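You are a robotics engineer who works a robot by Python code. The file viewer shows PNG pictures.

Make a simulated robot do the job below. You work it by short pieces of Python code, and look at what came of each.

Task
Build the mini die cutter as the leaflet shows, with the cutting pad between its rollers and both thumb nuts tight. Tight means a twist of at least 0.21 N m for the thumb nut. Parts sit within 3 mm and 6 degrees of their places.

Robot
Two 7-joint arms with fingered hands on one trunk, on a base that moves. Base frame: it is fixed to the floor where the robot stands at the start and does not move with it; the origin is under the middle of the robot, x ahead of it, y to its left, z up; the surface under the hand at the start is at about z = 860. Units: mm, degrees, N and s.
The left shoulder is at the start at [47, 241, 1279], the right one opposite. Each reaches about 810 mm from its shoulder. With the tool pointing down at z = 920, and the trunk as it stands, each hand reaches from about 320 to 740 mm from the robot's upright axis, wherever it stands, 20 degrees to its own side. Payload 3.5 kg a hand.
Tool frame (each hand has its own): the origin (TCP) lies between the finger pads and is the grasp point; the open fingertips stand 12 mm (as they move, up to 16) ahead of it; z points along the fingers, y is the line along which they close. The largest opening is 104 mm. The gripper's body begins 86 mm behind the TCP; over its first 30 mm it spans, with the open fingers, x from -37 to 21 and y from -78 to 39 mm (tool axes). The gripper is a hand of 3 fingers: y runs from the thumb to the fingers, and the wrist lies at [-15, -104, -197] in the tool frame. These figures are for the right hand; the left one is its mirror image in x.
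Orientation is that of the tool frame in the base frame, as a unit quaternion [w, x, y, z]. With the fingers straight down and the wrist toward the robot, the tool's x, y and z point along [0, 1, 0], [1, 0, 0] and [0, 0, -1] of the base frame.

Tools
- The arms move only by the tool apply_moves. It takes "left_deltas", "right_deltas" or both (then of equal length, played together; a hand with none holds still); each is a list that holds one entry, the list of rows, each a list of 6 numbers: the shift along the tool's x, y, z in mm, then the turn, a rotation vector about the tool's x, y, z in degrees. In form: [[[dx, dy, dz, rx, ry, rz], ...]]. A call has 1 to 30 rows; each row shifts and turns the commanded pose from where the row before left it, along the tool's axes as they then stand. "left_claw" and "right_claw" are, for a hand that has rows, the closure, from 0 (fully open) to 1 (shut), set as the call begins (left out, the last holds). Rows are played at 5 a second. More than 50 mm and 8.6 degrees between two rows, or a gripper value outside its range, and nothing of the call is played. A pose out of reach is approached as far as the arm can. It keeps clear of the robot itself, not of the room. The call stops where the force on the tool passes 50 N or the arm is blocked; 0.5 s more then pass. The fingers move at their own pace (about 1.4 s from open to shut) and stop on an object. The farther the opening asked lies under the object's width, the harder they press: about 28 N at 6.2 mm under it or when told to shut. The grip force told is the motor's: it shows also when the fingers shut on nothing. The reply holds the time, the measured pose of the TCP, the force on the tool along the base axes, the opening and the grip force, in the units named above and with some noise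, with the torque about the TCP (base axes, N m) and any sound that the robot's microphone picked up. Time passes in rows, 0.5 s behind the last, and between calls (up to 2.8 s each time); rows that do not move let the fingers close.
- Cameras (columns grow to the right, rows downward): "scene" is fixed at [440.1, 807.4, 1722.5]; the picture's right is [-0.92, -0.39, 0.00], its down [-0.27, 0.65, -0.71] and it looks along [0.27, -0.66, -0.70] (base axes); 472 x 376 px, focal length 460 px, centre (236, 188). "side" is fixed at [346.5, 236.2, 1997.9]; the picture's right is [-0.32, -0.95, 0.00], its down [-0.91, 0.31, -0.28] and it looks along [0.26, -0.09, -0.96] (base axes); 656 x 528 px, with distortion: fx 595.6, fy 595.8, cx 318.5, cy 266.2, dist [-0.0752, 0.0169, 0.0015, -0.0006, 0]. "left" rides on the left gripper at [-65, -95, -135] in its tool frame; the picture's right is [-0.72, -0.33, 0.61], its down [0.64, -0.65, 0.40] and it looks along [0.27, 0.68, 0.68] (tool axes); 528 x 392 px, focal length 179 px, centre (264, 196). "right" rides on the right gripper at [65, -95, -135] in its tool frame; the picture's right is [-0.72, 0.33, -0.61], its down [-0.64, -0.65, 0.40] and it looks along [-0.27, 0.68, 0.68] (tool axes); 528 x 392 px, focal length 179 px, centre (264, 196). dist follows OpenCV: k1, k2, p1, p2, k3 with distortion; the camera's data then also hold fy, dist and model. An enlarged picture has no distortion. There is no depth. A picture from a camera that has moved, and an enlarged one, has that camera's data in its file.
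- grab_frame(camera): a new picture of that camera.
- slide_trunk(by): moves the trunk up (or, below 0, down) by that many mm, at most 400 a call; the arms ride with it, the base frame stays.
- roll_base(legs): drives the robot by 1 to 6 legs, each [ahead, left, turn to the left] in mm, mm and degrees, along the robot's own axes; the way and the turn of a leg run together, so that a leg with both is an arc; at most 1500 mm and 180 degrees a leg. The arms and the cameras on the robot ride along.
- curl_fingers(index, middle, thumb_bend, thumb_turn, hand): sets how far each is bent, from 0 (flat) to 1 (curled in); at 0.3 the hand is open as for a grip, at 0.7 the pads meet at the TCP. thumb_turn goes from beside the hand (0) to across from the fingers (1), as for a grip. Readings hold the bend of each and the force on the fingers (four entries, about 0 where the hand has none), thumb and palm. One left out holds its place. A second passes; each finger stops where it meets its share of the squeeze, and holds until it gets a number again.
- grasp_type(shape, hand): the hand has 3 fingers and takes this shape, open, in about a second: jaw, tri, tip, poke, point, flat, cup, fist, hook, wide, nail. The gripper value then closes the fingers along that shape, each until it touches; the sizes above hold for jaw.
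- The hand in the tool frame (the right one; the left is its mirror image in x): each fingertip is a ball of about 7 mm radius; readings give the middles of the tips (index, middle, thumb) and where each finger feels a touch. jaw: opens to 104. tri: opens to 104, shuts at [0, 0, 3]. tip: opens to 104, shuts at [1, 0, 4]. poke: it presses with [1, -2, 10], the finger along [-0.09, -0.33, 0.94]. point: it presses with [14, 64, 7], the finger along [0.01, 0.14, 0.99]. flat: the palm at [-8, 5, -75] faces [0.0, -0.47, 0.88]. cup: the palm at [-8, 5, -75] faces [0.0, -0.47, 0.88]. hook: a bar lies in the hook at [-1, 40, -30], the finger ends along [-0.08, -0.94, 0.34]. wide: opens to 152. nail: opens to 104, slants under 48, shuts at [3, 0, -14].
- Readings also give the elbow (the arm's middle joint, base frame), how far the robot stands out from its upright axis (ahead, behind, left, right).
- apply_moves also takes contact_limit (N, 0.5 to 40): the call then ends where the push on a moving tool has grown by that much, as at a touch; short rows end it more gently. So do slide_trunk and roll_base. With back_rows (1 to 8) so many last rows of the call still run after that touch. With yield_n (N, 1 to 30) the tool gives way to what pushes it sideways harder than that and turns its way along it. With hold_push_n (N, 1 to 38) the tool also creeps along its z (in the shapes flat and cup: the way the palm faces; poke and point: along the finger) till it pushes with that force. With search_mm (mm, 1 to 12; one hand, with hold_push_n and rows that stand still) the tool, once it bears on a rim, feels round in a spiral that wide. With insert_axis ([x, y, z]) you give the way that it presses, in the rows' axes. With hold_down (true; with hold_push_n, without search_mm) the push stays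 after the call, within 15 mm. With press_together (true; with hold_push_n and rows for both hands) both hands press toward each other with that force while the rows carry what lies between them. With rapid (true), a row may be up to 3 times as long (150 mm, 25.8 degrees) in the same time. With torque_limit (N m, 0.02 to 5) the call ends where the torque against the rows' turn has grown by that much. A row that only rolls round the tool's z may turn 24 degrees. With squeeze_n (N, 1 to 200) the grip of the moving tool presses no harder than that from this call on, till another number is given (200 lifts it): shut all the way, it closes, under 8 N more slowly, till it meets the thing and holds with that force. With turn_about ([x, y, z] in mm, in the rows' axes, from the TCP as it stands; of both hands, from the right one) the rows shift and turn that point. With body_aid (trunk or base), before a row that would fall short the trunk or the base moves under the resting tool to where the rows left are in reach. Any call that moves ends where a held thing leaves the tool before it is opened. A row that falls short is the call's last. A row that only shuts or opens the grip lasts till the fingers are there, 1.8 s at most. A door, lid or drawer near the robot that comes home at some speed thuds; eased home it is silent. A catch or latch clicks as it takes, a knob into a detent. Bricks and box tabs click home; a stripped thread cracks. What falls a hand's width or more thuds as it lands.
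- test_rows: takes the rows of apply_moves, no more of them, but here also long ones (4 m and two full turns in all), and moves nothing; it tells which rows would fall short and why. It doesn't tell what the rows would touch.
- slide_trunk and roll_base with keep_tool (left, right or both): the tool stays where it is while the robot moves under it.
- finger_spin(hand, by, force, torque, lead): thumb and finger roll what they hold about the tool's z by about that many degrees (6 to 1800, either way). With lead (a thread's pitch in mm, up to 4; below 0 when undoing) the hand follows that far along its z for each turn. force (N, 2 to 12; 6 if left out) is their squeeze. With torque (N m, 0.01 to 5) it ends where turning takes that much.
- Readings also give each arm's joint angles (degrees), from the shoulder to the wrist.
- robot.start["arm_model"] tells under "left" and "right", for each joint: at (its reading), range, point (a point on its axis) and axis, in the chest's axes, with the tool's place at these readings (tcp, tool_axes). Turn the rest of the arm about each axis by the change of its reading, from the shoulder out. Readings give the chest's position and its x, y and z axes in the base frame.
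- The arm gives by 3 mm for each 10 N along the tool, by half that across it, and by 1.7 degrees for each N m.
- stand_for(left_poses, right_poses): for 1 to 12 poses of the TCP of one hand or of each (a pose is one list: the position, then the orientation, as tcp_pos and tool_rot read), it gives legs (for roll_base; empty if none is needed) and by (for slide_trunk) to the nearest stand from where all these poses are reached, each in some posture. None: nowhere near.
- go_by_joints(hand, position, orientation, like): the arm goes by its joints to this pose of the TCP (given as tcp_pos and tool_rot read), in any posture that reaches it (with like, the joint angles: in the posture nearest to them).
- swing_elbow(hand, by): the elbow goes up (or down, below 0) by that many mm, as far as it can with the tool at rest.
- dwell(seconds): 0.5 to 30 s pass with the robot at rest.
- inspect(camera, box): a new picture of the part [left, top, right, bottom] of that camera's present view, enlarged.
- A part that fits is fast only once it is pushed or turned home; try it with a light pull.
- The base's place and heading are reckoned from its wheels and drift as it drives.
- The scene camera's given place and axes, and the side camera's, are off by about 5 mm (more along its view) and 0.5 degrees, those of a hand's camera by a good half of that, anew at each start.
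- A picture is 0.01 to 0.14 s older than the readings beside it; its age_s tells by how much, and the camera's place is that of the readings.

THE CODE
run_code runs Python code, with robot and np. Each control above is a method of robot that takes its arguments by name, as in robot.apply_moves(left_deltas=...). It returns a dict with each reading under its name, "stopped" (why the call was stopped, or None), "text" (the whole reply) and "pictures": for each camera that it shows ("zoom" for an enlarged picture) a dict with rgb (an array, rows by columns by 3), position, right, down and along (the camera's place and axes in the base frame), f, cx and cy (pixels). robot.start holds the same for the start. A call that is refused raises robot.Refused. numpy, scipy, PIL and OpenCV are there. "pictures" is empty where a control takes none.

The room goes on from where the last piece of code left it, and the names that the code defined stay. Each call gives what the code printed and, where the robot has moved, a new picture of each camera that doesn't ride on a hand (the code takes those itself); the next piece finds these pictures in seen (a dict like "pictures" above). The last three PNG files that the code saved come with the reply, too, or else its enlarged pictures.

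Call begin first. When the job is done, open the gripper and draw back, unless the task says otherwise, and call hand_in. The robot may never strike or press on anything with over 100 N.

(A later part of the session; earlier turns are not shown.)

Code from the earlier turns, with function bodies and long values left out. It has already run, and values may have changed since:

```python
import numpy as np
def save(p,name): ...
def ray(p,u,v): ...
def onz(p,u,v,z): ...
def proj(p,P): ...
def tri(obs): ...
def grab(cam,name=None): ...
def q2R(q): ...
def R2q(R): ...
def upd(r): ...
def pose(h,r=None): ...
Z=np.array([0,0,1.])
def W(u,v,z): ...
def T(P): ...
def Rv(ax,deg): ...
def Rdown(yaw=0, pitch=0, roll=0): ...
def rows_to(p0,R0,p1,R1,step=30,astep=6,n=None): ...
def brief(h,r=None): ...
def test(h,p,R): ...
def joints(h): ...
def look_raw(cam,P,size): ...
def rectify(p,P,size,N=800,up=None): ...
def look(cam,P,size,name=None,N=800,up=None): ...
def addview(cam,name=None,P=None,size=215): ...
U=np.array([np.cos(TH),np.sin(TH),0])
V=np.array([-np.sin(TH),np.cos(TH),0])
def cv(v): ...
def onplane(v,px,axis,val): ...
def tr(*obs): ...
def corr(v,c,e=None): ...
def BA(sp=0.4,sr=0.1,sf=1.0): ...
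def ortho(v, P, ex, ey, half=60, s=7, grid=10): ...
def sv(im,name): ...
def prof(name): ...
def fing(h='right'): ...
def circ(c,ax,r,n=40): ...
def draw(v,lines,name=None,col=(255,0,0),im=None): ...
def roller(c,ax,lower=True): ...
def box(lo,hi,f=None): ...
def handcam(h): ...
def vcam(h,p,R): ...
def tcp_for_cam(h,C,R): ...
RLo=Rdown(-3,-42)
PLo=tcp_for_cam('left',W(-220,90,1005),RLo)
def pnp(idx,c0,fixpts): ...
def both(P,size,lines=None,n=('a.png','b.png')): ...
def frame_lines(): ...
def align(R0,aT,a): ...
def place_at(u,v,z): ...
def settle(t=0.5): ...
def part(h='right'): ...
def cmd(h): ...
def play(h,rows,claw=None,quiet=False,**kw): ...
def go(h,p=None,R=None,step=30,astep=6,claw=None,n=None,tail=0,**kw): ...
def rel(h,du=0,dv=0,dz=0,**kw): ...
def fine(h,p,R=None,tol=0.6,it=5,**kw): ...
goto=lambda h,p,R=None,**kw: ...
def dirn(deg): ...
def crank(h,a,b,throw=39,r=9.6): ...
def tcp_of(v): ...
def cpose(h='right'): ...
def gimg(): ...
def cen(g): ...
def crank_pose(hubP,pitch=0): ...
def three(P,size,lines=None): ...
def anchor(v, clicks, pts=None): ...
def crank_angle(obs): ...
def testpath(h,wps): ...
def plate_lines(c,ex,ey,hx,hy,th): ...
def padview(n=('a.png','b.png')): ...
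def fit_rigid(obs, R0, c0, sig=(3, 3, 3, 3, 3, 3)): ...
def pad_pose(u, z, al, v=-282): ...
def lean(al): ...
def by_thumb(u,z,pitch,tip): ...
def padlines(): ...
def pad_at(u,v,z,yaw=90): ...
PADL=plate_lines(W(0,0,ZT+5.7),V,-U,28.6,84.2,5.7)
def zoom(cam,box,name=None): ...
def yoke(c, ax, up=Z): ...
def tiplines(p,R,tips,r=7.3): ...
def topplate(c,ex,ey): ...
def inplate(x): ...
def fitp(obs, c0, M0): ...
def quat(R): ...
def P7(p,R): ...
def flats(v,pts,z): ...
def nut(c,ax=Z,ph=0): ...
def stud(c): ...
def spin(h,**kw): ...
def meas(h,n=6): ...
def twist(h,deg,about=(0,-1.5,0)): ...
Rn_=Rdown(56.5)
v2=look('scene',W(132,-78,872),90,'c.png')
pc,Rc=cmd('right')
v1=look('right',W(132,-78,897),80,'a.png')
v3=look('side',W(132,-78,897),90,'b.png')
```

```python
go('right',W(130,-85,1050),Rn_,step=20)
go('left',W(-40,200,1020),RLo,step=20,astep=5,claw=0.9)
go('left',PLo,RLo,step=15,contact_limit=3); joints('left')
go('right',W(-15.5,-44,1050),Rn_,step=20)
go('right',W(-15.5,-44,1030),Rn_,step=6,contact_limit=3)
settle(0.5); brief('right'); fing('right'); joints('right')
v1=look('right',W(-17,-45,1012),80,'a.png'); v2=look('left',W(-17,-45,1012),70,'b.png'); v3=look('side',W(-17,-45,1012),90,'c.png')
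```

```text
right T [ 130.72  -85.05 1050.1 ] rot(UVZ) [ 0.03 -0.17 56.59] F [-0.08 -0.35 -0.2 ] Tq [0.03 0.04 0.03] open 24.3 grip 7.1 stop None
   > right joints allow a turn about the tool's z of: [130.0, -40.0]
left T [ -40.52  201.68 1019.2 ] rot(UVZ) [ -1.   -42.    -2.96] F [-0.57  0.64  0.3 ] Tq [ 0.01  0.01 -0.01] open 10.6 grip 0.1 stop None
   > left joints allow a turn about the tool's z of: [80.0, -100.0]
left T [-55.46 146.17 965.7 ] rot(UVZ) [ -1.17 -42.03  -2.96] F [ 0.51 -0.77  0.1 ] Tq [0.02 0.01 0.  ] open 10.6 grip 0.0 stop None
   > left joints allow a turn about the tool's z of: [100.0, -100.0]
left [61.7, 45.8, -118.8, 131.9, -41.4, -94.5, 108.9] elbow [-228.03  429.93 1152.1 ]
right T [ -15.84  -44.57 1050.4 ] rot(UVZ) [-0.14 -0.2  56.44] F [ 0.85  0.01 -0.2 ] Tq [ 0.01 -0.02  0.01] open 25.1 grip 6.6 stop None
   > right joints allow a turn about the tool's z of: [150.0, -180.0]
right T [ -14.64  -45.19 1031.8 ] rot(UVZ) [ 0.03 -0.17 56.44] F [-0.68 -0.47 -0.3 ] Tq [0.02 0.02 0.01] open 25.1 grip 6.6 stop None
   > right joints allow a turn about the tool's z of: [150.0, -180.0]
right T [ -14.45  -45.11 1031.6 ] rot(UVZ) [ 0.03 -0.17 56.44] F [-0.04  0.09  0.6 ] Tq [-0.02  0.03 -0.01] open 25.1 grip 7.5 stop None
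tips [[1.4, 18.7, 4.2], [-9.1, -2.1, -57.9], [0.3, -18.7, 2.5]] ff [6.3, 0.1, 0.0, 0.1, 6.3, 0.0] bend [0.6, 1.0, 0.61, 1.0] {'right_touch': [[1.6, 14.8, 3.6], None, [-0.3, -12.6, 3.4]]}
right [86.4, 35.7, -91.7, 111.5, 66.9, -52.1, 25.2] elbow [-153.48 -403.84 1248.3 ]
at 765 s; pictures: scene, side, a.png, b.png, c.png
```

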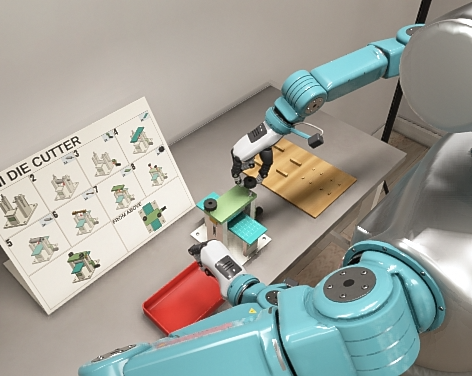

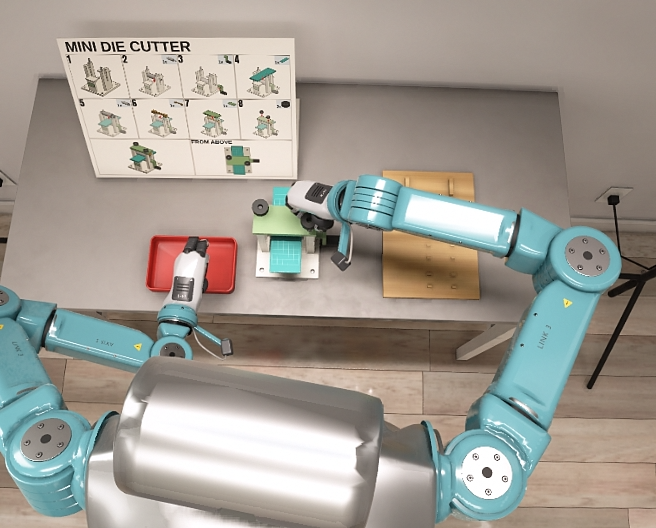

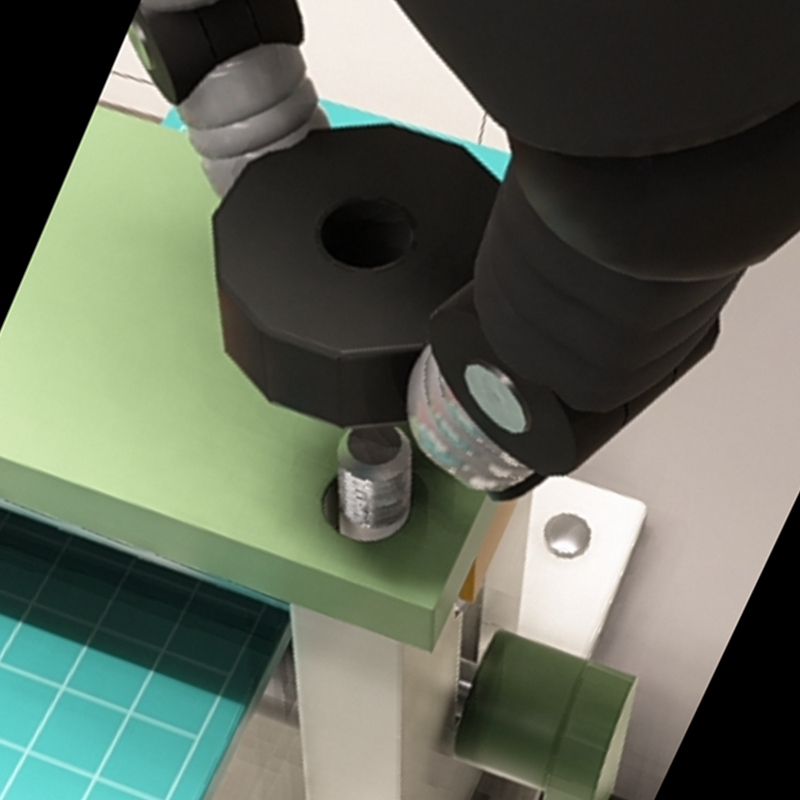

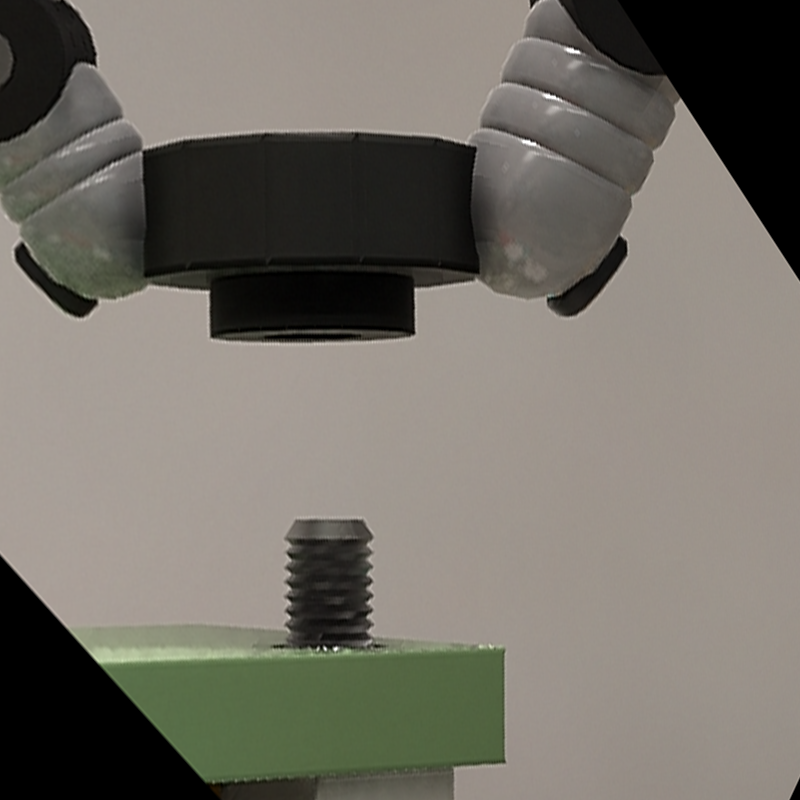

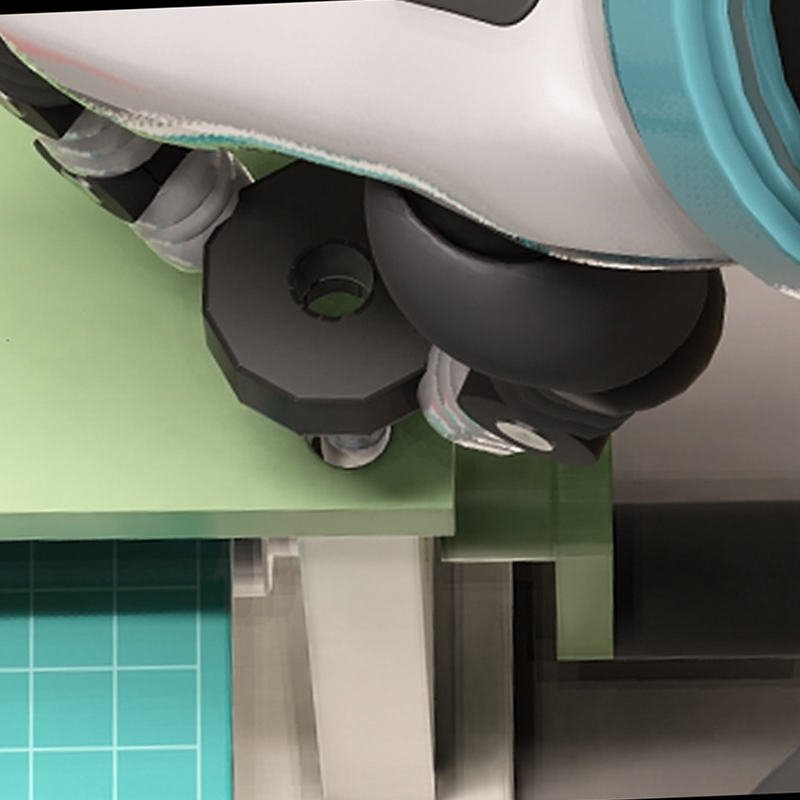

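```python
s=tr((v1,(375,443)),(v2,(329,520))); n=tr((v1,(367,233)),(v2,(310,148))); d=n[0]-s[0]; print(s,n,d)
print('side: nut',onplane(v3,(332,280),'z',999.3+d[2]))
pc,Rc=cmd('right')
go('right',pc-U*d[0]-V*d[1]-Z*(d[2]-16.3-3),Rc,step=3,contact_limit=2.5)
settle(0.5); brief('right')
v1=look('right',W(-17,-45,1008),60,'a.png'); v2=look('left',W(-17,-45,1005),50,'b.png'); v3=look('side',W(-17,-45,1012),70,'c.png')
```

```text
(array([-16.39, -43.31, 998.8 ]), [0.55, 0.55]) (array([ -15.13,  -42.16, 1031.41]), [0.52, 0.52]) [ 1.26  1.14 32.61]
side: nut [ -15.43  -43.43 1031.91]
right T [ -16.49  -45.68 1017.  ] rot(UVZ) [ 0.03 -0.17 56.44] F [1.36 0.09 0.2 ] Tq [0.02 0.03 0.01] open 25.1 grip 6.9 stop None
   > right joints allow a turn about the tool's z of: [150.0, -180.0]
right T [ -16.39  -45.64 1017.2 ] rot(UVZ) [ 0.03 -0.17 56.44] F [0.24 0.2  0.  ] Tq [-0.   -0.02 -0.01] open 25.1 grip 7.0 stop None
at 767 s; pictures: scene, side, a.png, b.png, c.png
```

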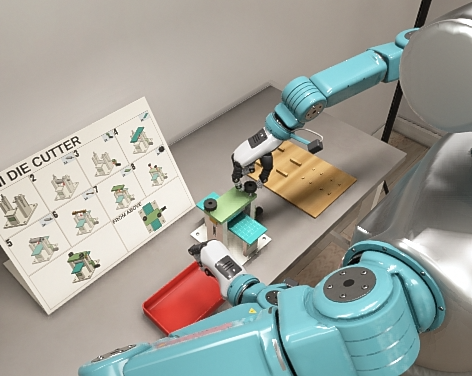

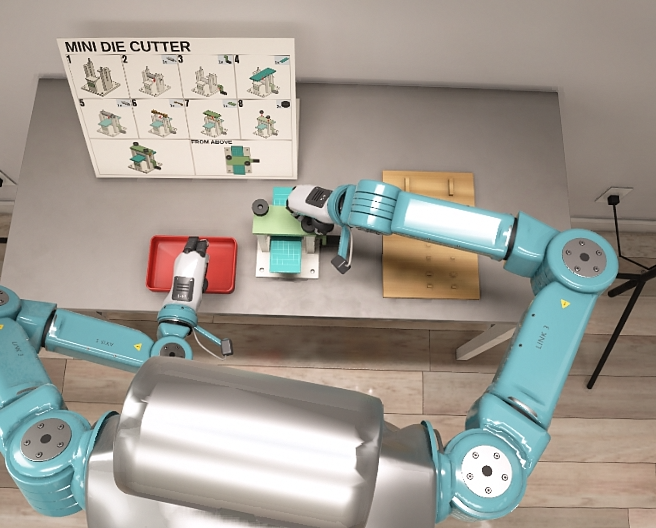

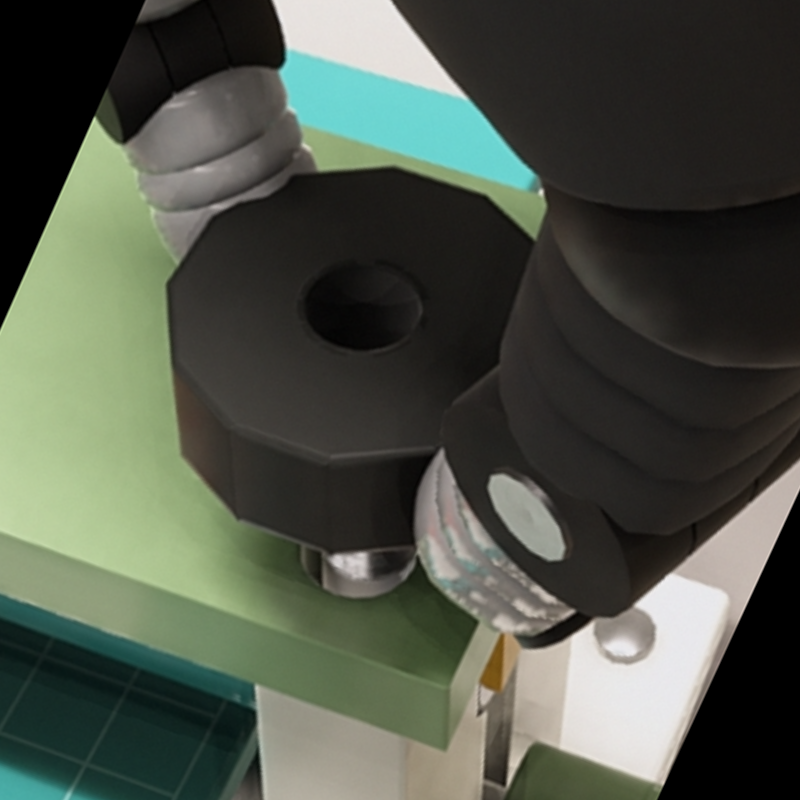

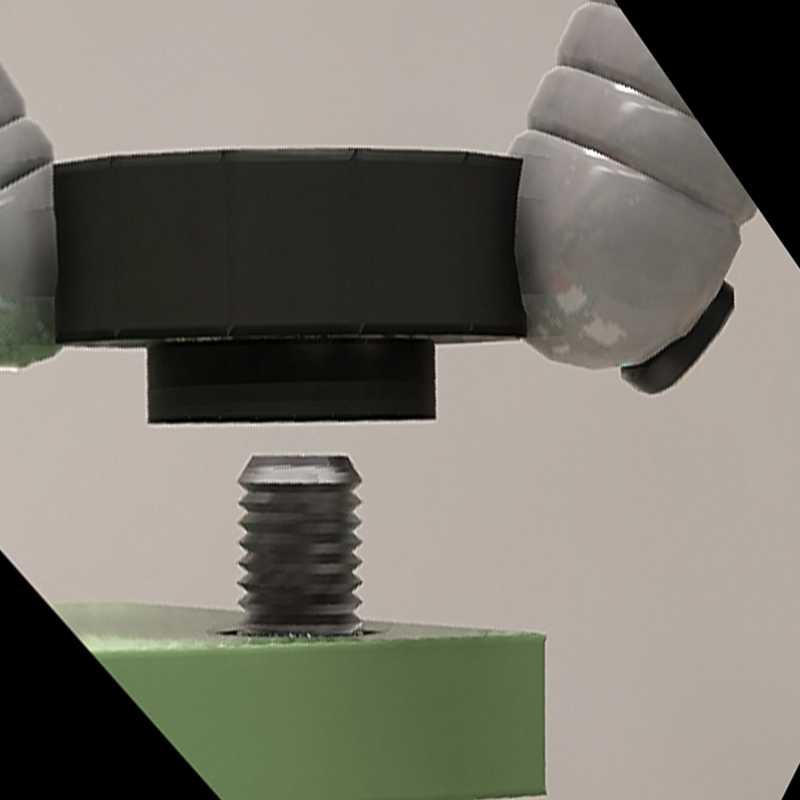

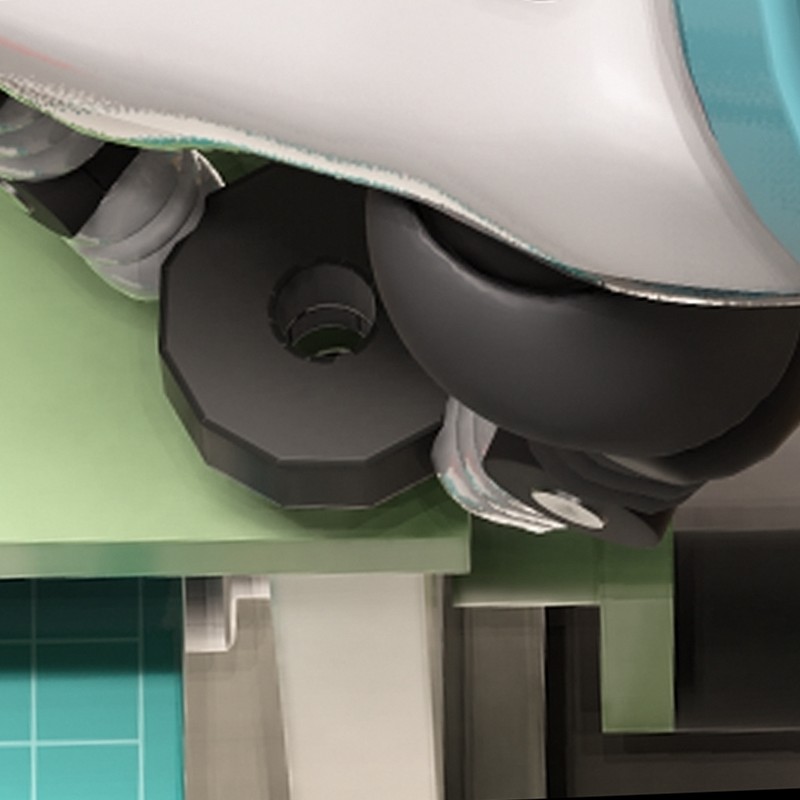

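```python
nn=onplane(v3,(323,310),'z',999.3+18.3); print(nn)
pc,Rc=cmd('right')
go('right',pc-U*0.3-V*0.4-Z*2,Rc,step=1,quiet=True)
for i in range(10):
    pc,Rc=cmd('right')
    go('right',pc-Z*0.9,Rc,step=1,tail=2,quiet=True)
    r=robot.dwell(seconds=0.5); upd(r); F=np.array(r['right_mean force']); print(np.round(T(np.array(r['right_tcp_pos'])),2),np.round([F@U,F@V,F[2]],2),r['right_grasp_force'])
    if F[2]>1.0: break
fing('right')
v1=look('right',W(-17,-45,1003),60,'a.png'); v2=look('left',W(-17,-45,1002),50,'b.png')
```

```text
[ -16.16  -43.91 1017.6 ]
[ -16.91  -46.8  1014.3 ] [ 0.11 -0.2   0.09] 7.2
[ -17.37  -45.05 1012.  ] [-0.36 -0.05 -0.16] 6.5
[ -16.54  -45.27 1012.6 ] [ 0.18 -0.11  0.13] 7.0
[ -16.3   -45.61 1010.3 ] [0.29 1.01 0.25] 6.9
[ -16.3   -45.61 1010.3 ] [-0.06  0.67 -0.62] 7.0
[ -16.99  -44.37 1009.7 ] [0.19 0.8  0.83] 6.9
[ -16.69  -44.58 1009.5 ] [-0.75  1.73  2.04] 7.3
tips [[-0.2, 18.7, 4.5], [-9.1, -2.1, -57.9], [-0.7, -18.6, 2.8]] ff [7.2, 0.0, 0.0, 0.0, 6.3, 0.0] bend [0.6, 1.0, 0.61, 1.0] {'right_touch': [[1.0, 14.1, 4.0], None, [-0.1, -13.1, 3.0]]}
at 777 s; pictures: scene, side, a.png, b.png
```

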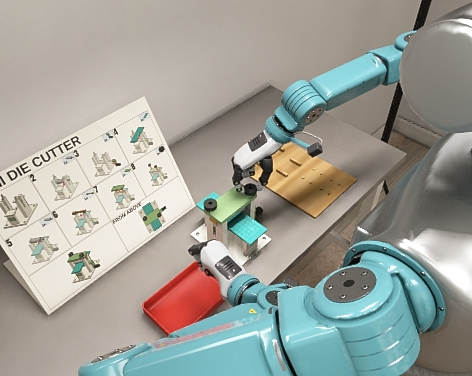

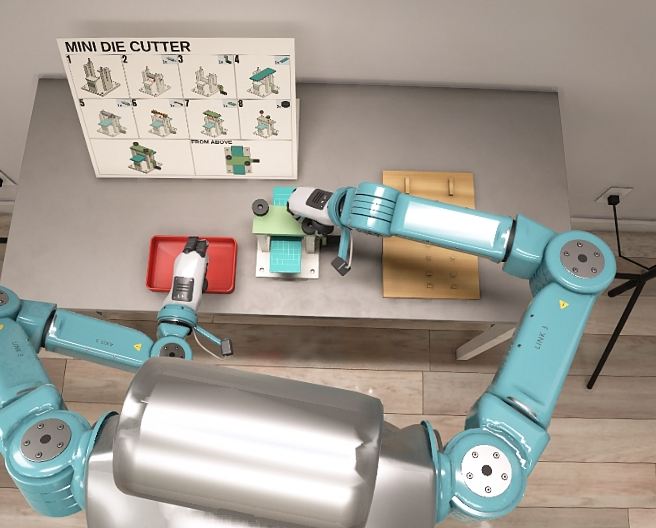

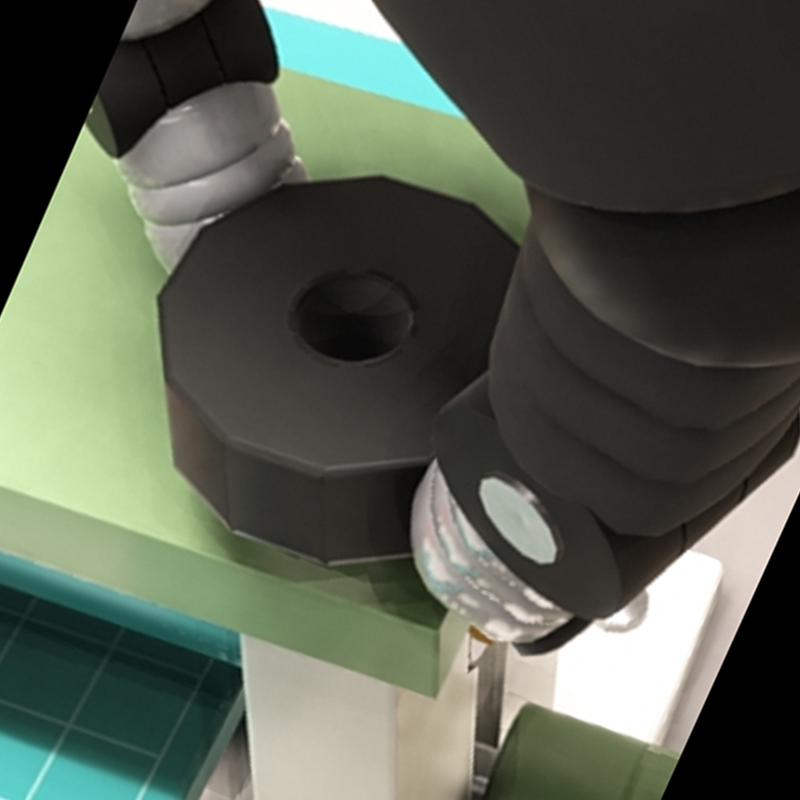

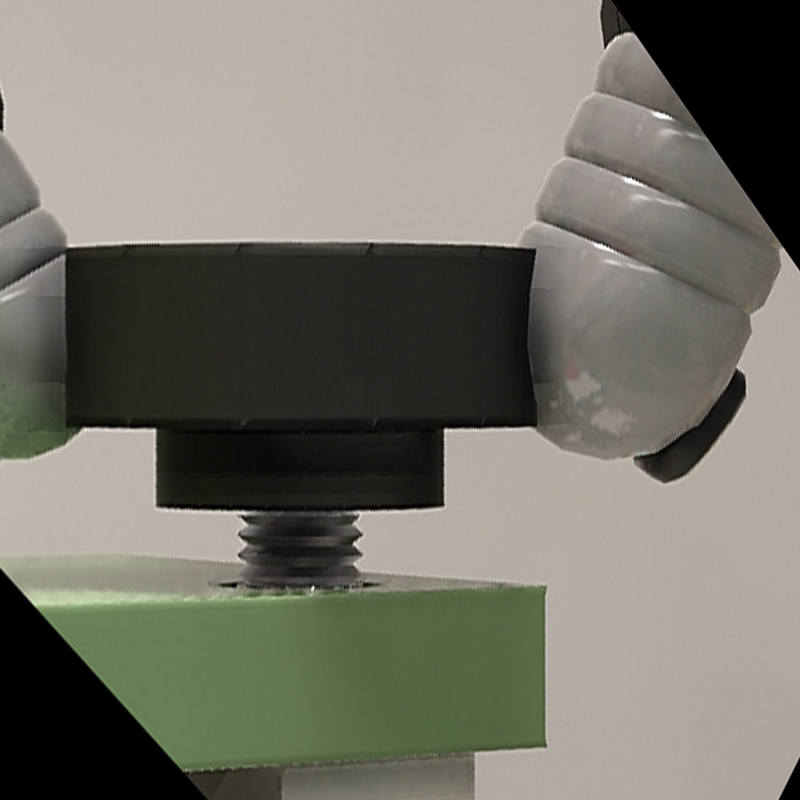

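```python
r=spin('right',by=180,force=5,torque=0.08,lead=1.8)
v2=look('left',W(-17,-45,1002),50,'b.png')
```

```text
stopped: None
fingers rolled: 183.0
strokes: 6

right T [ -16.62  -45.62 1008.9 ] rot(UVZ) [ 0.03 -0.17 56.44] F [0.92 0.67 0.1 ] Tq [ 0.02  0.01 -0.01] open 31.2 grip 0.0 stop None
at 790 s; pictures: scene, side, b.png
```

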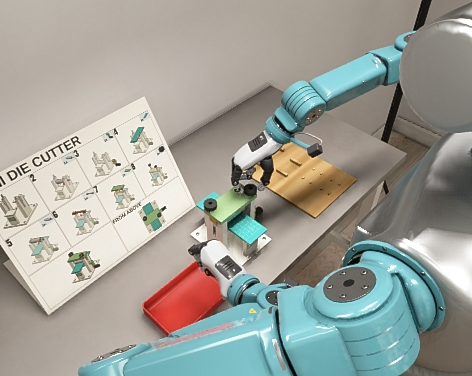

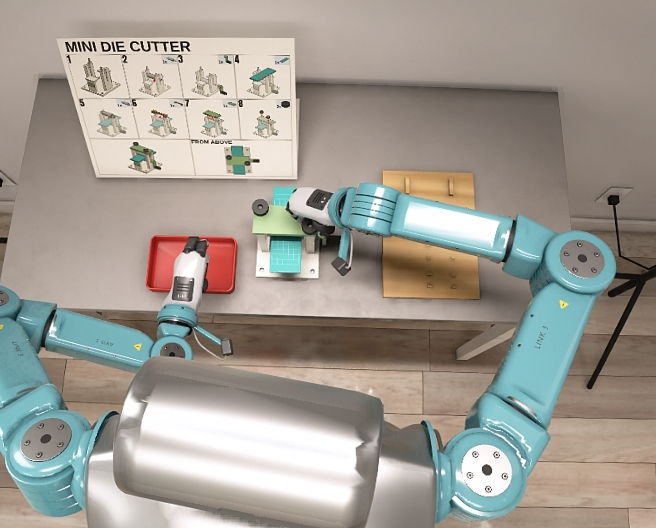

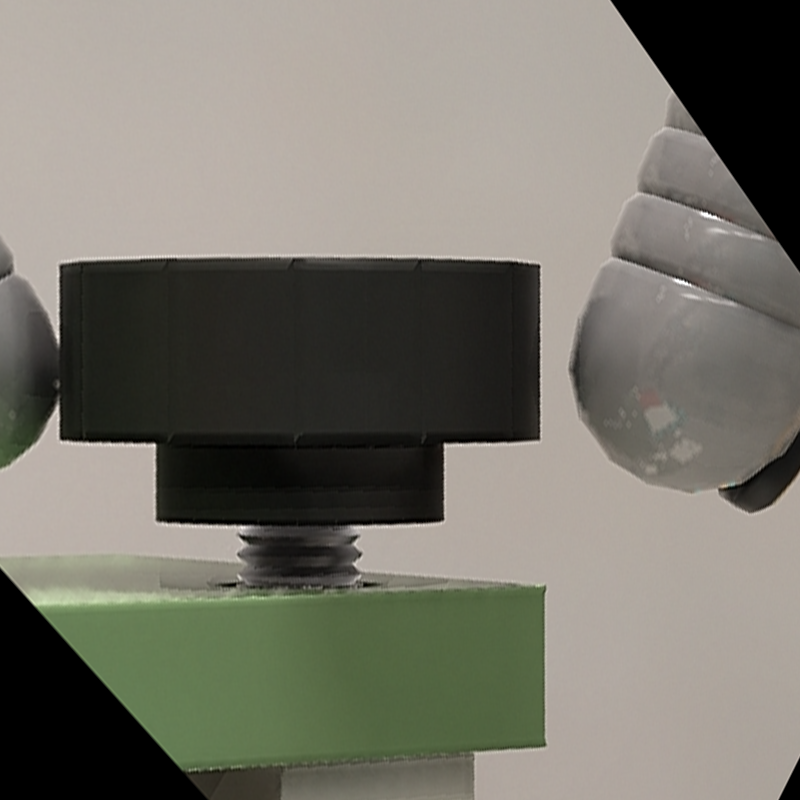

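```python
play('right',[[0,0.8,-1.0,0,0,0],[0]*6],quiet=True)
r=spin('right',by=600,force=5,torque=0.08,lead=1.7)
v2=look('left',W(-17,-45,1002),50,'a.png')
r=spin('right',by=330,force=6,torque=0.08,lead=1.7)
v2=look('left',W(-17,-45,1002),60,'b.png'); v1=look('right',W(-17,-45,1000),60,'c.png')
```

```text
stopped: None
fingers rolled: 603.0
strokes: 16

right T [ -16.77  -45.78 1006.1 ] rot(UVZ) [ 0.03 -0.17 56.44] F [-0.84 -0.32  0.3 ] Tq [-0.02  0.03 -0.02] open 30.7 grip 0.2 stop None
stopped: the twist at the wrist rose to the torque asked for
fingers rolled: 309.0
strokes: 8
stopped: the twist at the wrist rose to the torque asked for

right T [ -16.2   -45.03 1003.9 ] rot(UVZ) [ 0.03 -0.17 56.44] F [ 0.4  -0.49 -0.5 ] Tq [ 0.04  0.01 -0.01] open 32.8 grip 0.1 stop None
at 844 s; pictures: scene, side, a.png, b.png, c.png
```

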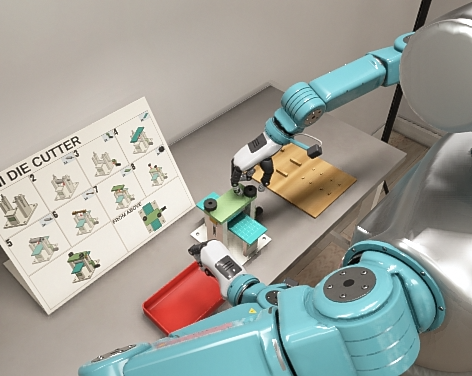

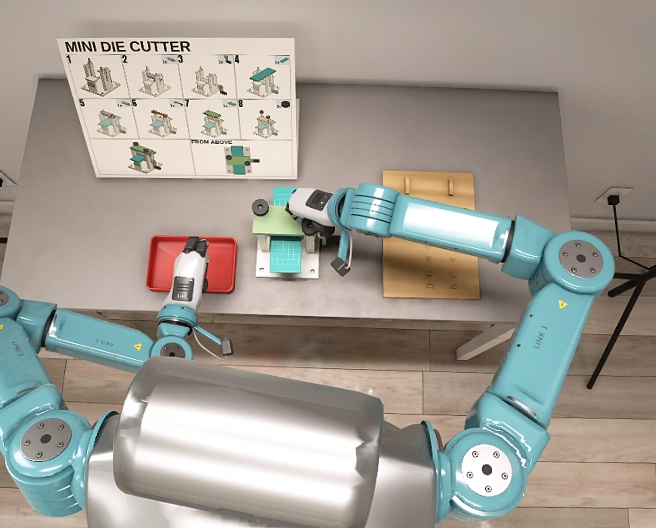

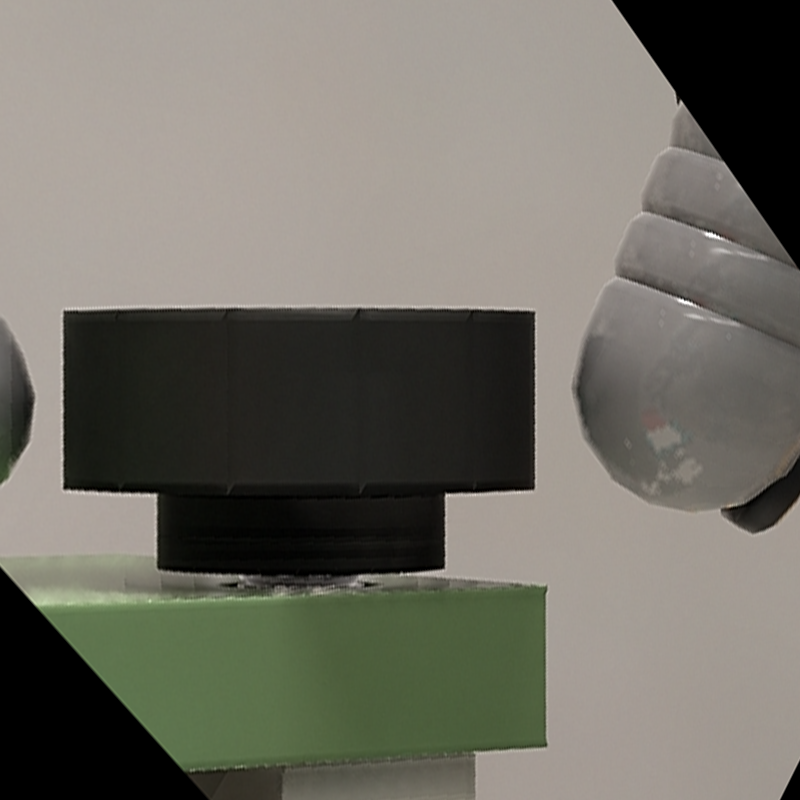

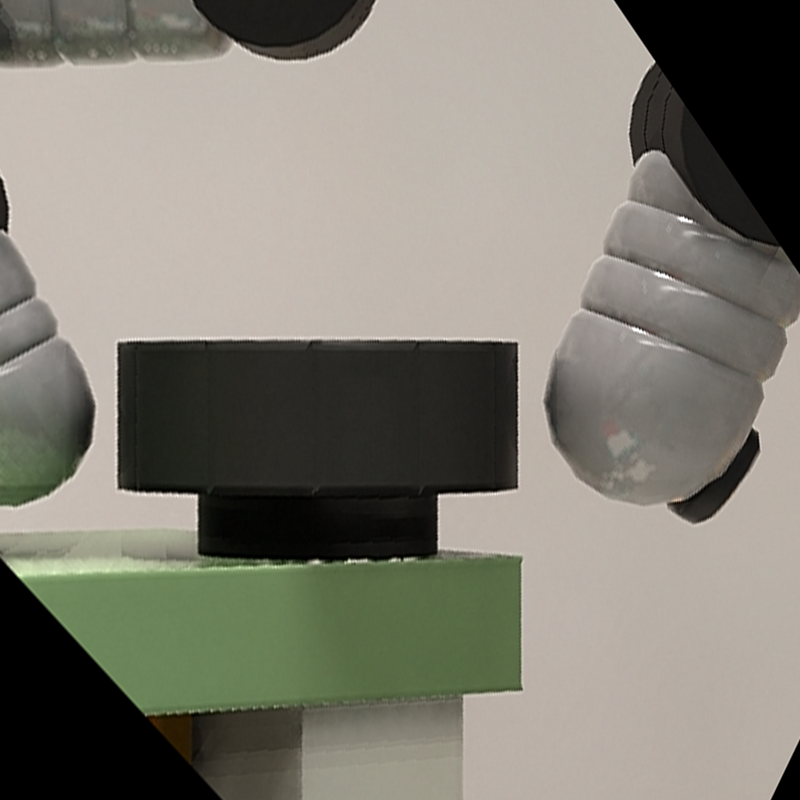

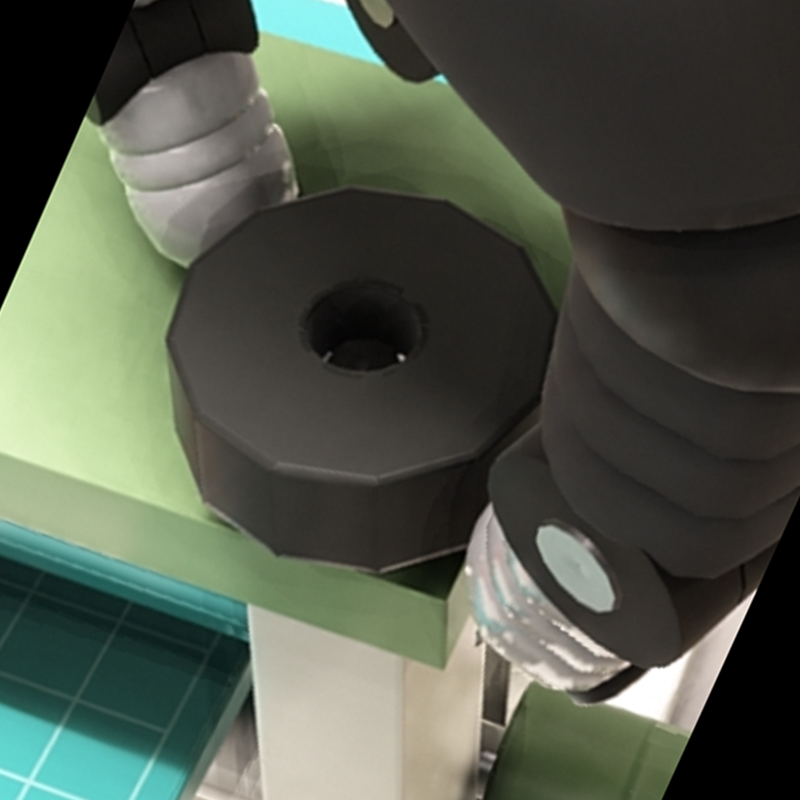

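```python
pc,Rc=cmd('right')
go('right',pc-Z*0.6,Rv(Z,15)@Rc,astep=4,tail=1,quiet=True)
play('right',[[0]*6]*6,1.0,squeeze_n=6); fing('right')
play('right',[[0]*6]*5,1.0,squeeze_n=20); fing('right')
T0=meas('right',5)
v1=look('right',W(-17,-45,1000),60,'a.png')
for i in range(12):
    twist('right',3,(0,-0.3,0)); print(3*(i+1),end=' '); t=meas('right',3)
    if abs(t)>0.29: break
fing('right')
v1=look('right',W(-17,-45,1000),60,'b.png')
```

```text
right T [ -17.29  -44.7  1004.5 ] rot(UVZ) [-0.07 -0.1  71.58] F [-0.22  0.02  0.4 ] Tq [ 0.02 -0.    0.02] open 23.4 grip 2.8 stop None
   > right joints allow a turn about the tool's z of: [170.0, -160.0]
tips [[-0.2, 20.3, 5.4], [-9.7, -3.3, -55.5], [-0.3, -21.1, 2.6]] ff [4.2, 0.1, 0.0, 0.0, 3.9, 0.1] bend [0.59, 0.98, 0.6, 1.0] {'right_touch': [[1.6, 15.2, 5.6], None, [0.7, -15.5, 2.4]]}
right T [ -15.98  -45.59 1003.8 ] rot(UVZ) [-0.07 -0.1  71.43] F [3.48 0.69 0.9 ] Tq [ 0.07 -0.01 -0.04] open 24.1 grip 19.8 stop None
   > right joints allow a turn about the tool's z of: [170.0, -160.0]
tips [[0.2, 19.0, 4.3], [-9.0, -2.8, -57.6], [-1.2, -19.0, 3.4]] ff [16.5, 0.0, 0.0, 0.0, 13.8, 0.1] bend [0.6, 1.0, 0.61, 1.0] {'right_touch': [[1.5, 15.5, 4.1], None, [0.9, -15.3, 3.0]]}
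Tz 0.036 (sd 0.074) F [ 3.55 -0.08  0.1 ] grip 19.9 tips [-0.3, 18.6, 4.0] [0.5, -19.1, 3.0]
3 Tz 0.127 (sd 0.017) F [ 3.85 -1.33 -0.17] grip 19.8 tips [-0.3, 18.6, 4.0] [0.7, -18.9, 2.4]
6 Tz 0.147 (sd 0.012) F [ 2.03 -1.95  0.02] grip 19.8 tips [0.6, 17.7, 4.2] [-1.1, -19.5, 3.0]
9 Tz 0.170 (sd 0.022) F [ 2.16 -1.72  0.34] grip 19.8 tips [0.6, 17.7, 4.2] [-1.1, -19.5, 3.0]
12 Tz 0.127 (sd 0.012) F [ 1.2  -0.92  0.21] grip 19.6 tips [0.6, 17.7, 4.2] [-1.1, -19.5, 3.0]
15 Tz 0.133 (sd 0.024) F [ 1.   -0.94  0.11] grip 19.9 tips [0.6, 17.7, 4.2] [-1.1, -19.5, 3.0]
18 Tz 0.177 (sd 0.017) F [ 0.08  0.34 -0.39] grip 20.1 tips [0.6, 17.7, 4.2] [-1.1, -19.5, 3.0]
21 Tz 0.183 (sd 0.005) F [ 0.18  0.16 -0.72] grip 20.2 tips [0.6, 17.7, 4.2] [-1.7, -19.0, 3.1]
24 Tz 0.233 (sd 0.019) F [ 0.08 -0.51 -0.04] grip 20.2 tips [0.6, 17.7, 4.2] [-0.8, -19.9, 2.7]
27 Tz 0.260 (sd 0.008) F [ 0.08 -0.5  -1.39] grip 20.0 tips [0.6, 17.7, 4.2] [-0.8, -19.9, 2.7]
30 Tz 0.230 (sd 0.008) F [-0.06  0.43 -2.08] grip 20.1 tips [0.6, 17.7, 4.2] [0.6, -19.0, 2.4]
33 Tz 0.257 (sd 0.019) F [-0.22  0.18  0.11] grip 20.1 tips [0.6, 17.7, 4.2] [-0.9, -18.9, 3.1]
36 Tz 0.257 (sd 0.005) F [ 0.17  0.44 -2.6 ] grip 19.8 tips [0.5, 16.4, 4.4] [-0.7, -19.4, 3.2]
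tips [[0.5, 16.4, 4.4], [-9.0, -2.8, -57.6], [-0.7, -19.4, 3.2]] ff [19.0, 0.1, 0.0, 0.0, 18.7, 0.1] bend [0.62, 1.0, 0.62, 1.0] {'right_touch': [[-0.2, 13.6, 3.7], None, [-1.2, -13.6, 3.1]]}
at 880 s; pictures: scene, side, a.png, b.png
```

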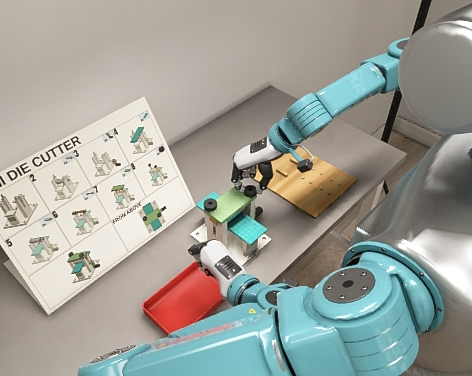

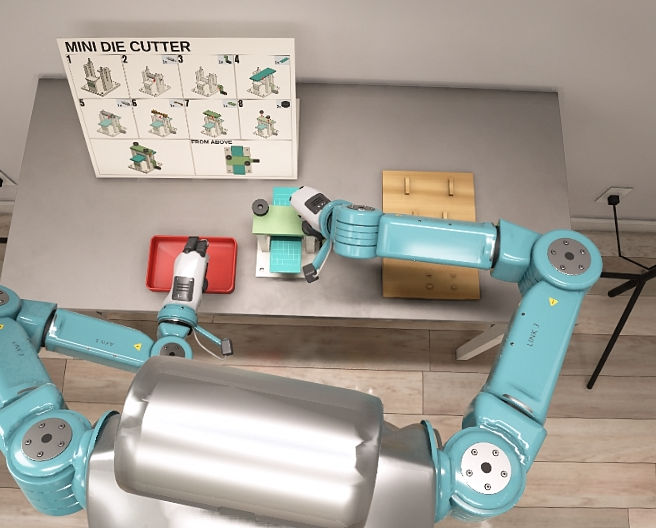

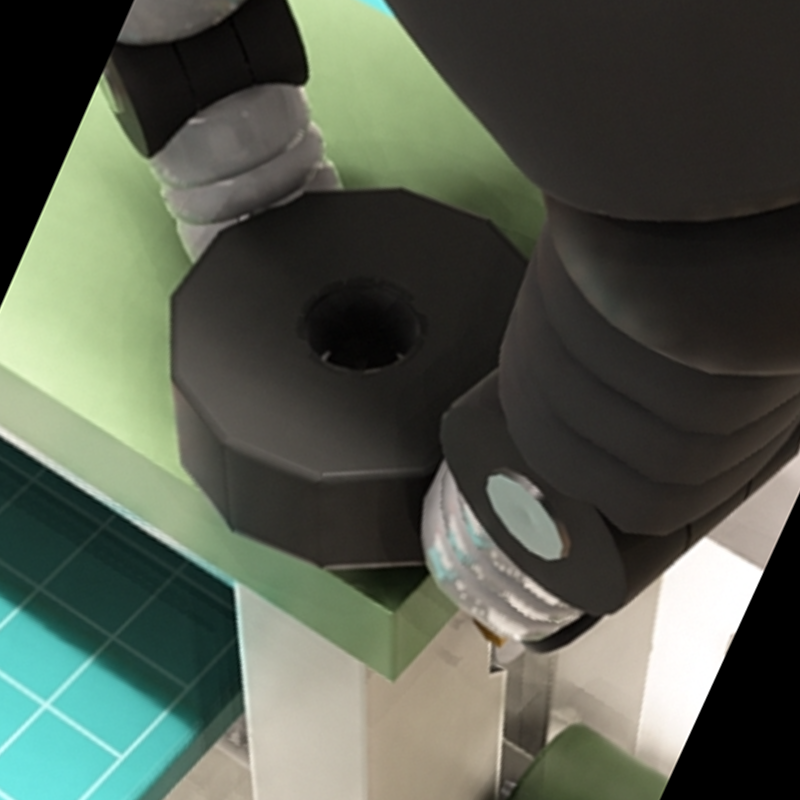

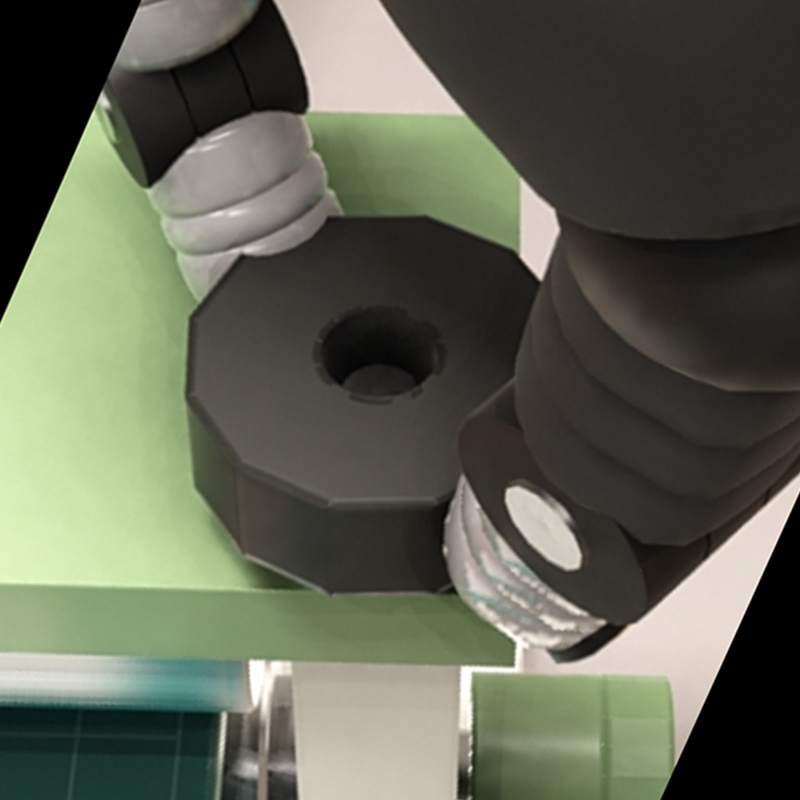

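```python
for i in range(9):
    twist('right',3,(0,-0.8,0)); print(36+3*(i+1),end=' '); t=meas('right',5)
    if abs(t)>0.315: break
v1=look('right',W(-17,-45,1000),60,'a.png')
play('right',[[0]*6]*5,0.58,squeeze_n=200); fing('right'); meas('right',4)
pc,Rc=cmd('right')
go('right',pc+Z*45,Rc,step=6,contact_limit=3)
settle(0.5)
v2=look('left',W(0,0,980),160,'b.png')
```

```text
39 Tz 0.288 (sd 0.029) F [-0.22  0.08 -2.13] grip 19.8 tips [0.5, 16.4, 4.4] [-0.7, -19.4, 3.2]
42 Tz 0.290 (sd 0.011) F [ 0.25 -0.49 -2.13] grip 20.1 tips [0.5, 16.4, 4.4] [0.3, -19.1, 2.8]
45 Tz 0.296 (sd 0.010) F [-0.   -0.04 -2.05] grip 20.1 tips [0.5, 16.4, 4.4] [0.3, -19.1, 2.8]
48 Tz 0.330 (sd 0.015) F [ 1.66  1.86 -0.08] grip 20.2 tips [0.4, 18.2, 3.7] [-1.5, -18.6, 3.5]
right T [ -16.6   -46.79 1005.3 ] rot(UVZ) [ 0.03 -0.16 23.54] F [-0.28 -0.11  0.1 ] Tq [ 0.01 -0.01  0.01] open 43.9 grip 0.0 stop None
   > right joints allow a turn about the tool's z of: [120.0, -210.0]
tips [[0.1, 29.2, 4.0], [-9.2, -3.8, -46.6], [0.8, -29.6, 2.9]] ff [0.0, 0.0, 0.0, 0.0, 0.0, 0.0] bend [0.53, 0.93, 0.53, 1.0] {}
Tz -0.015 (sd 0.005) F [-0.05  0.2   0.02] grip 0.1 tips [0.1, 29.2, 4.0] [0.8, -29.6, 2.9]
right T [ -16.27  -44.85 1048.  ] rot(UVZ) [ 0.03 -0.16 23.54] F [ 0.27 -0.43  1.1 ] Tq [-0.   -0.02  0.01] open 43.9 grip 0.0 stop None
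   > right joints allow a turn about the tool's z of: [120.0, -210.0]
at 902 s; pictures: scene, side, a.png, b.png
```

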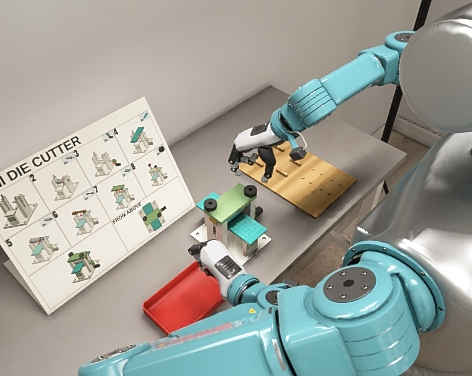

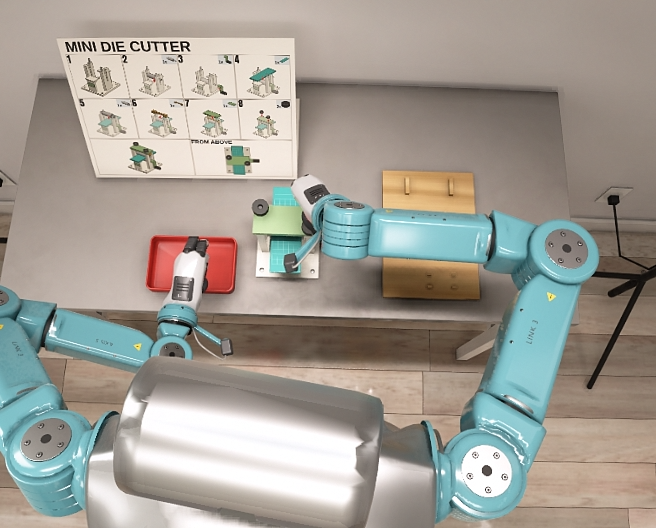

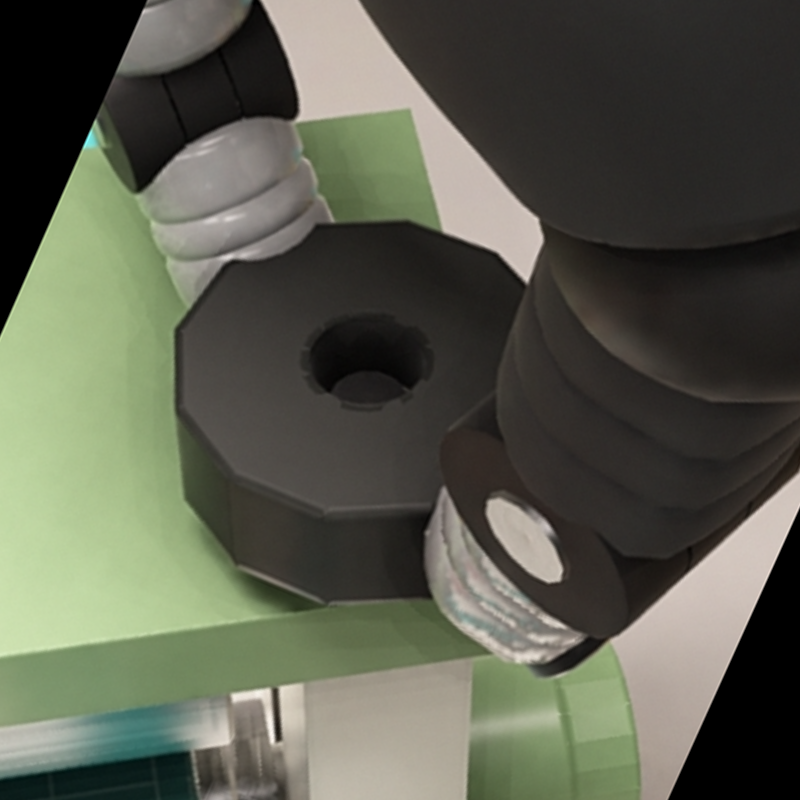

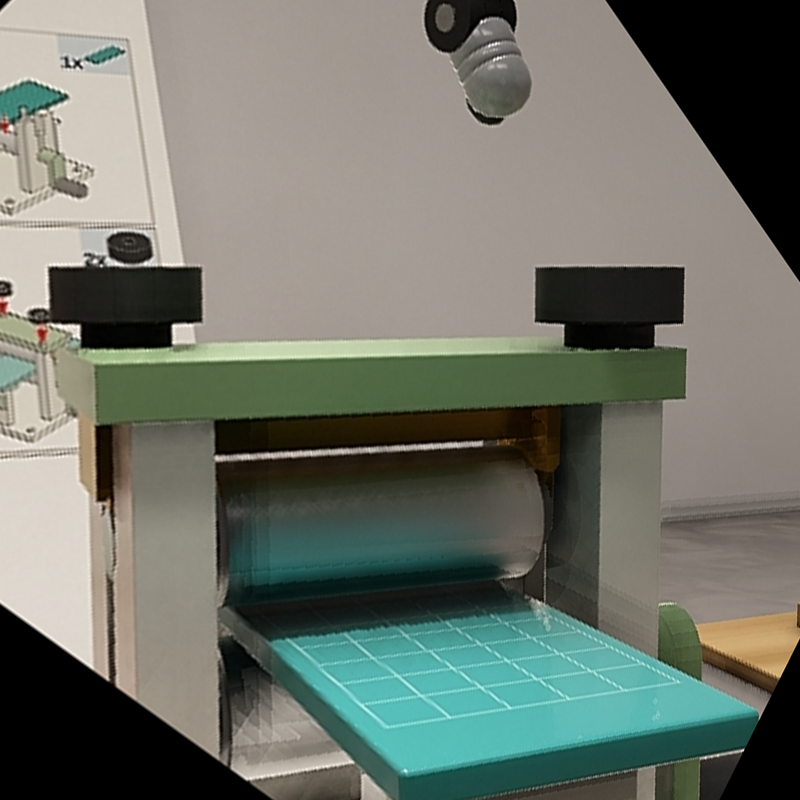

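```python
go('right',W(-10,-190,1050),Rdown(45),step=25)
settle(0.5)
vs=look('side',W(0,-10,950),230); draw(vs,topplate(W(0,0,988.4),U,V)+PADL,'a.png')
v4=look('side',W(17,45,1004),50,'b.png')
zoom('side',[205,138,275,182],'c.png');
```

```text
right T [ -11.26 -189.09 1049.1 ] rot(UVZ) [ 0.06 -0.33 44.87] F [ 0.27 -0.43 -0.7 ] Tq [-0.04 -0.   -0.02] open 43.9 grip 0.1 stop None
   > right joints allow a turn about the tool's z of: [170.0, -190.0]
at 904 s; pictures: scene, side, a.png, b.png, c.png
```

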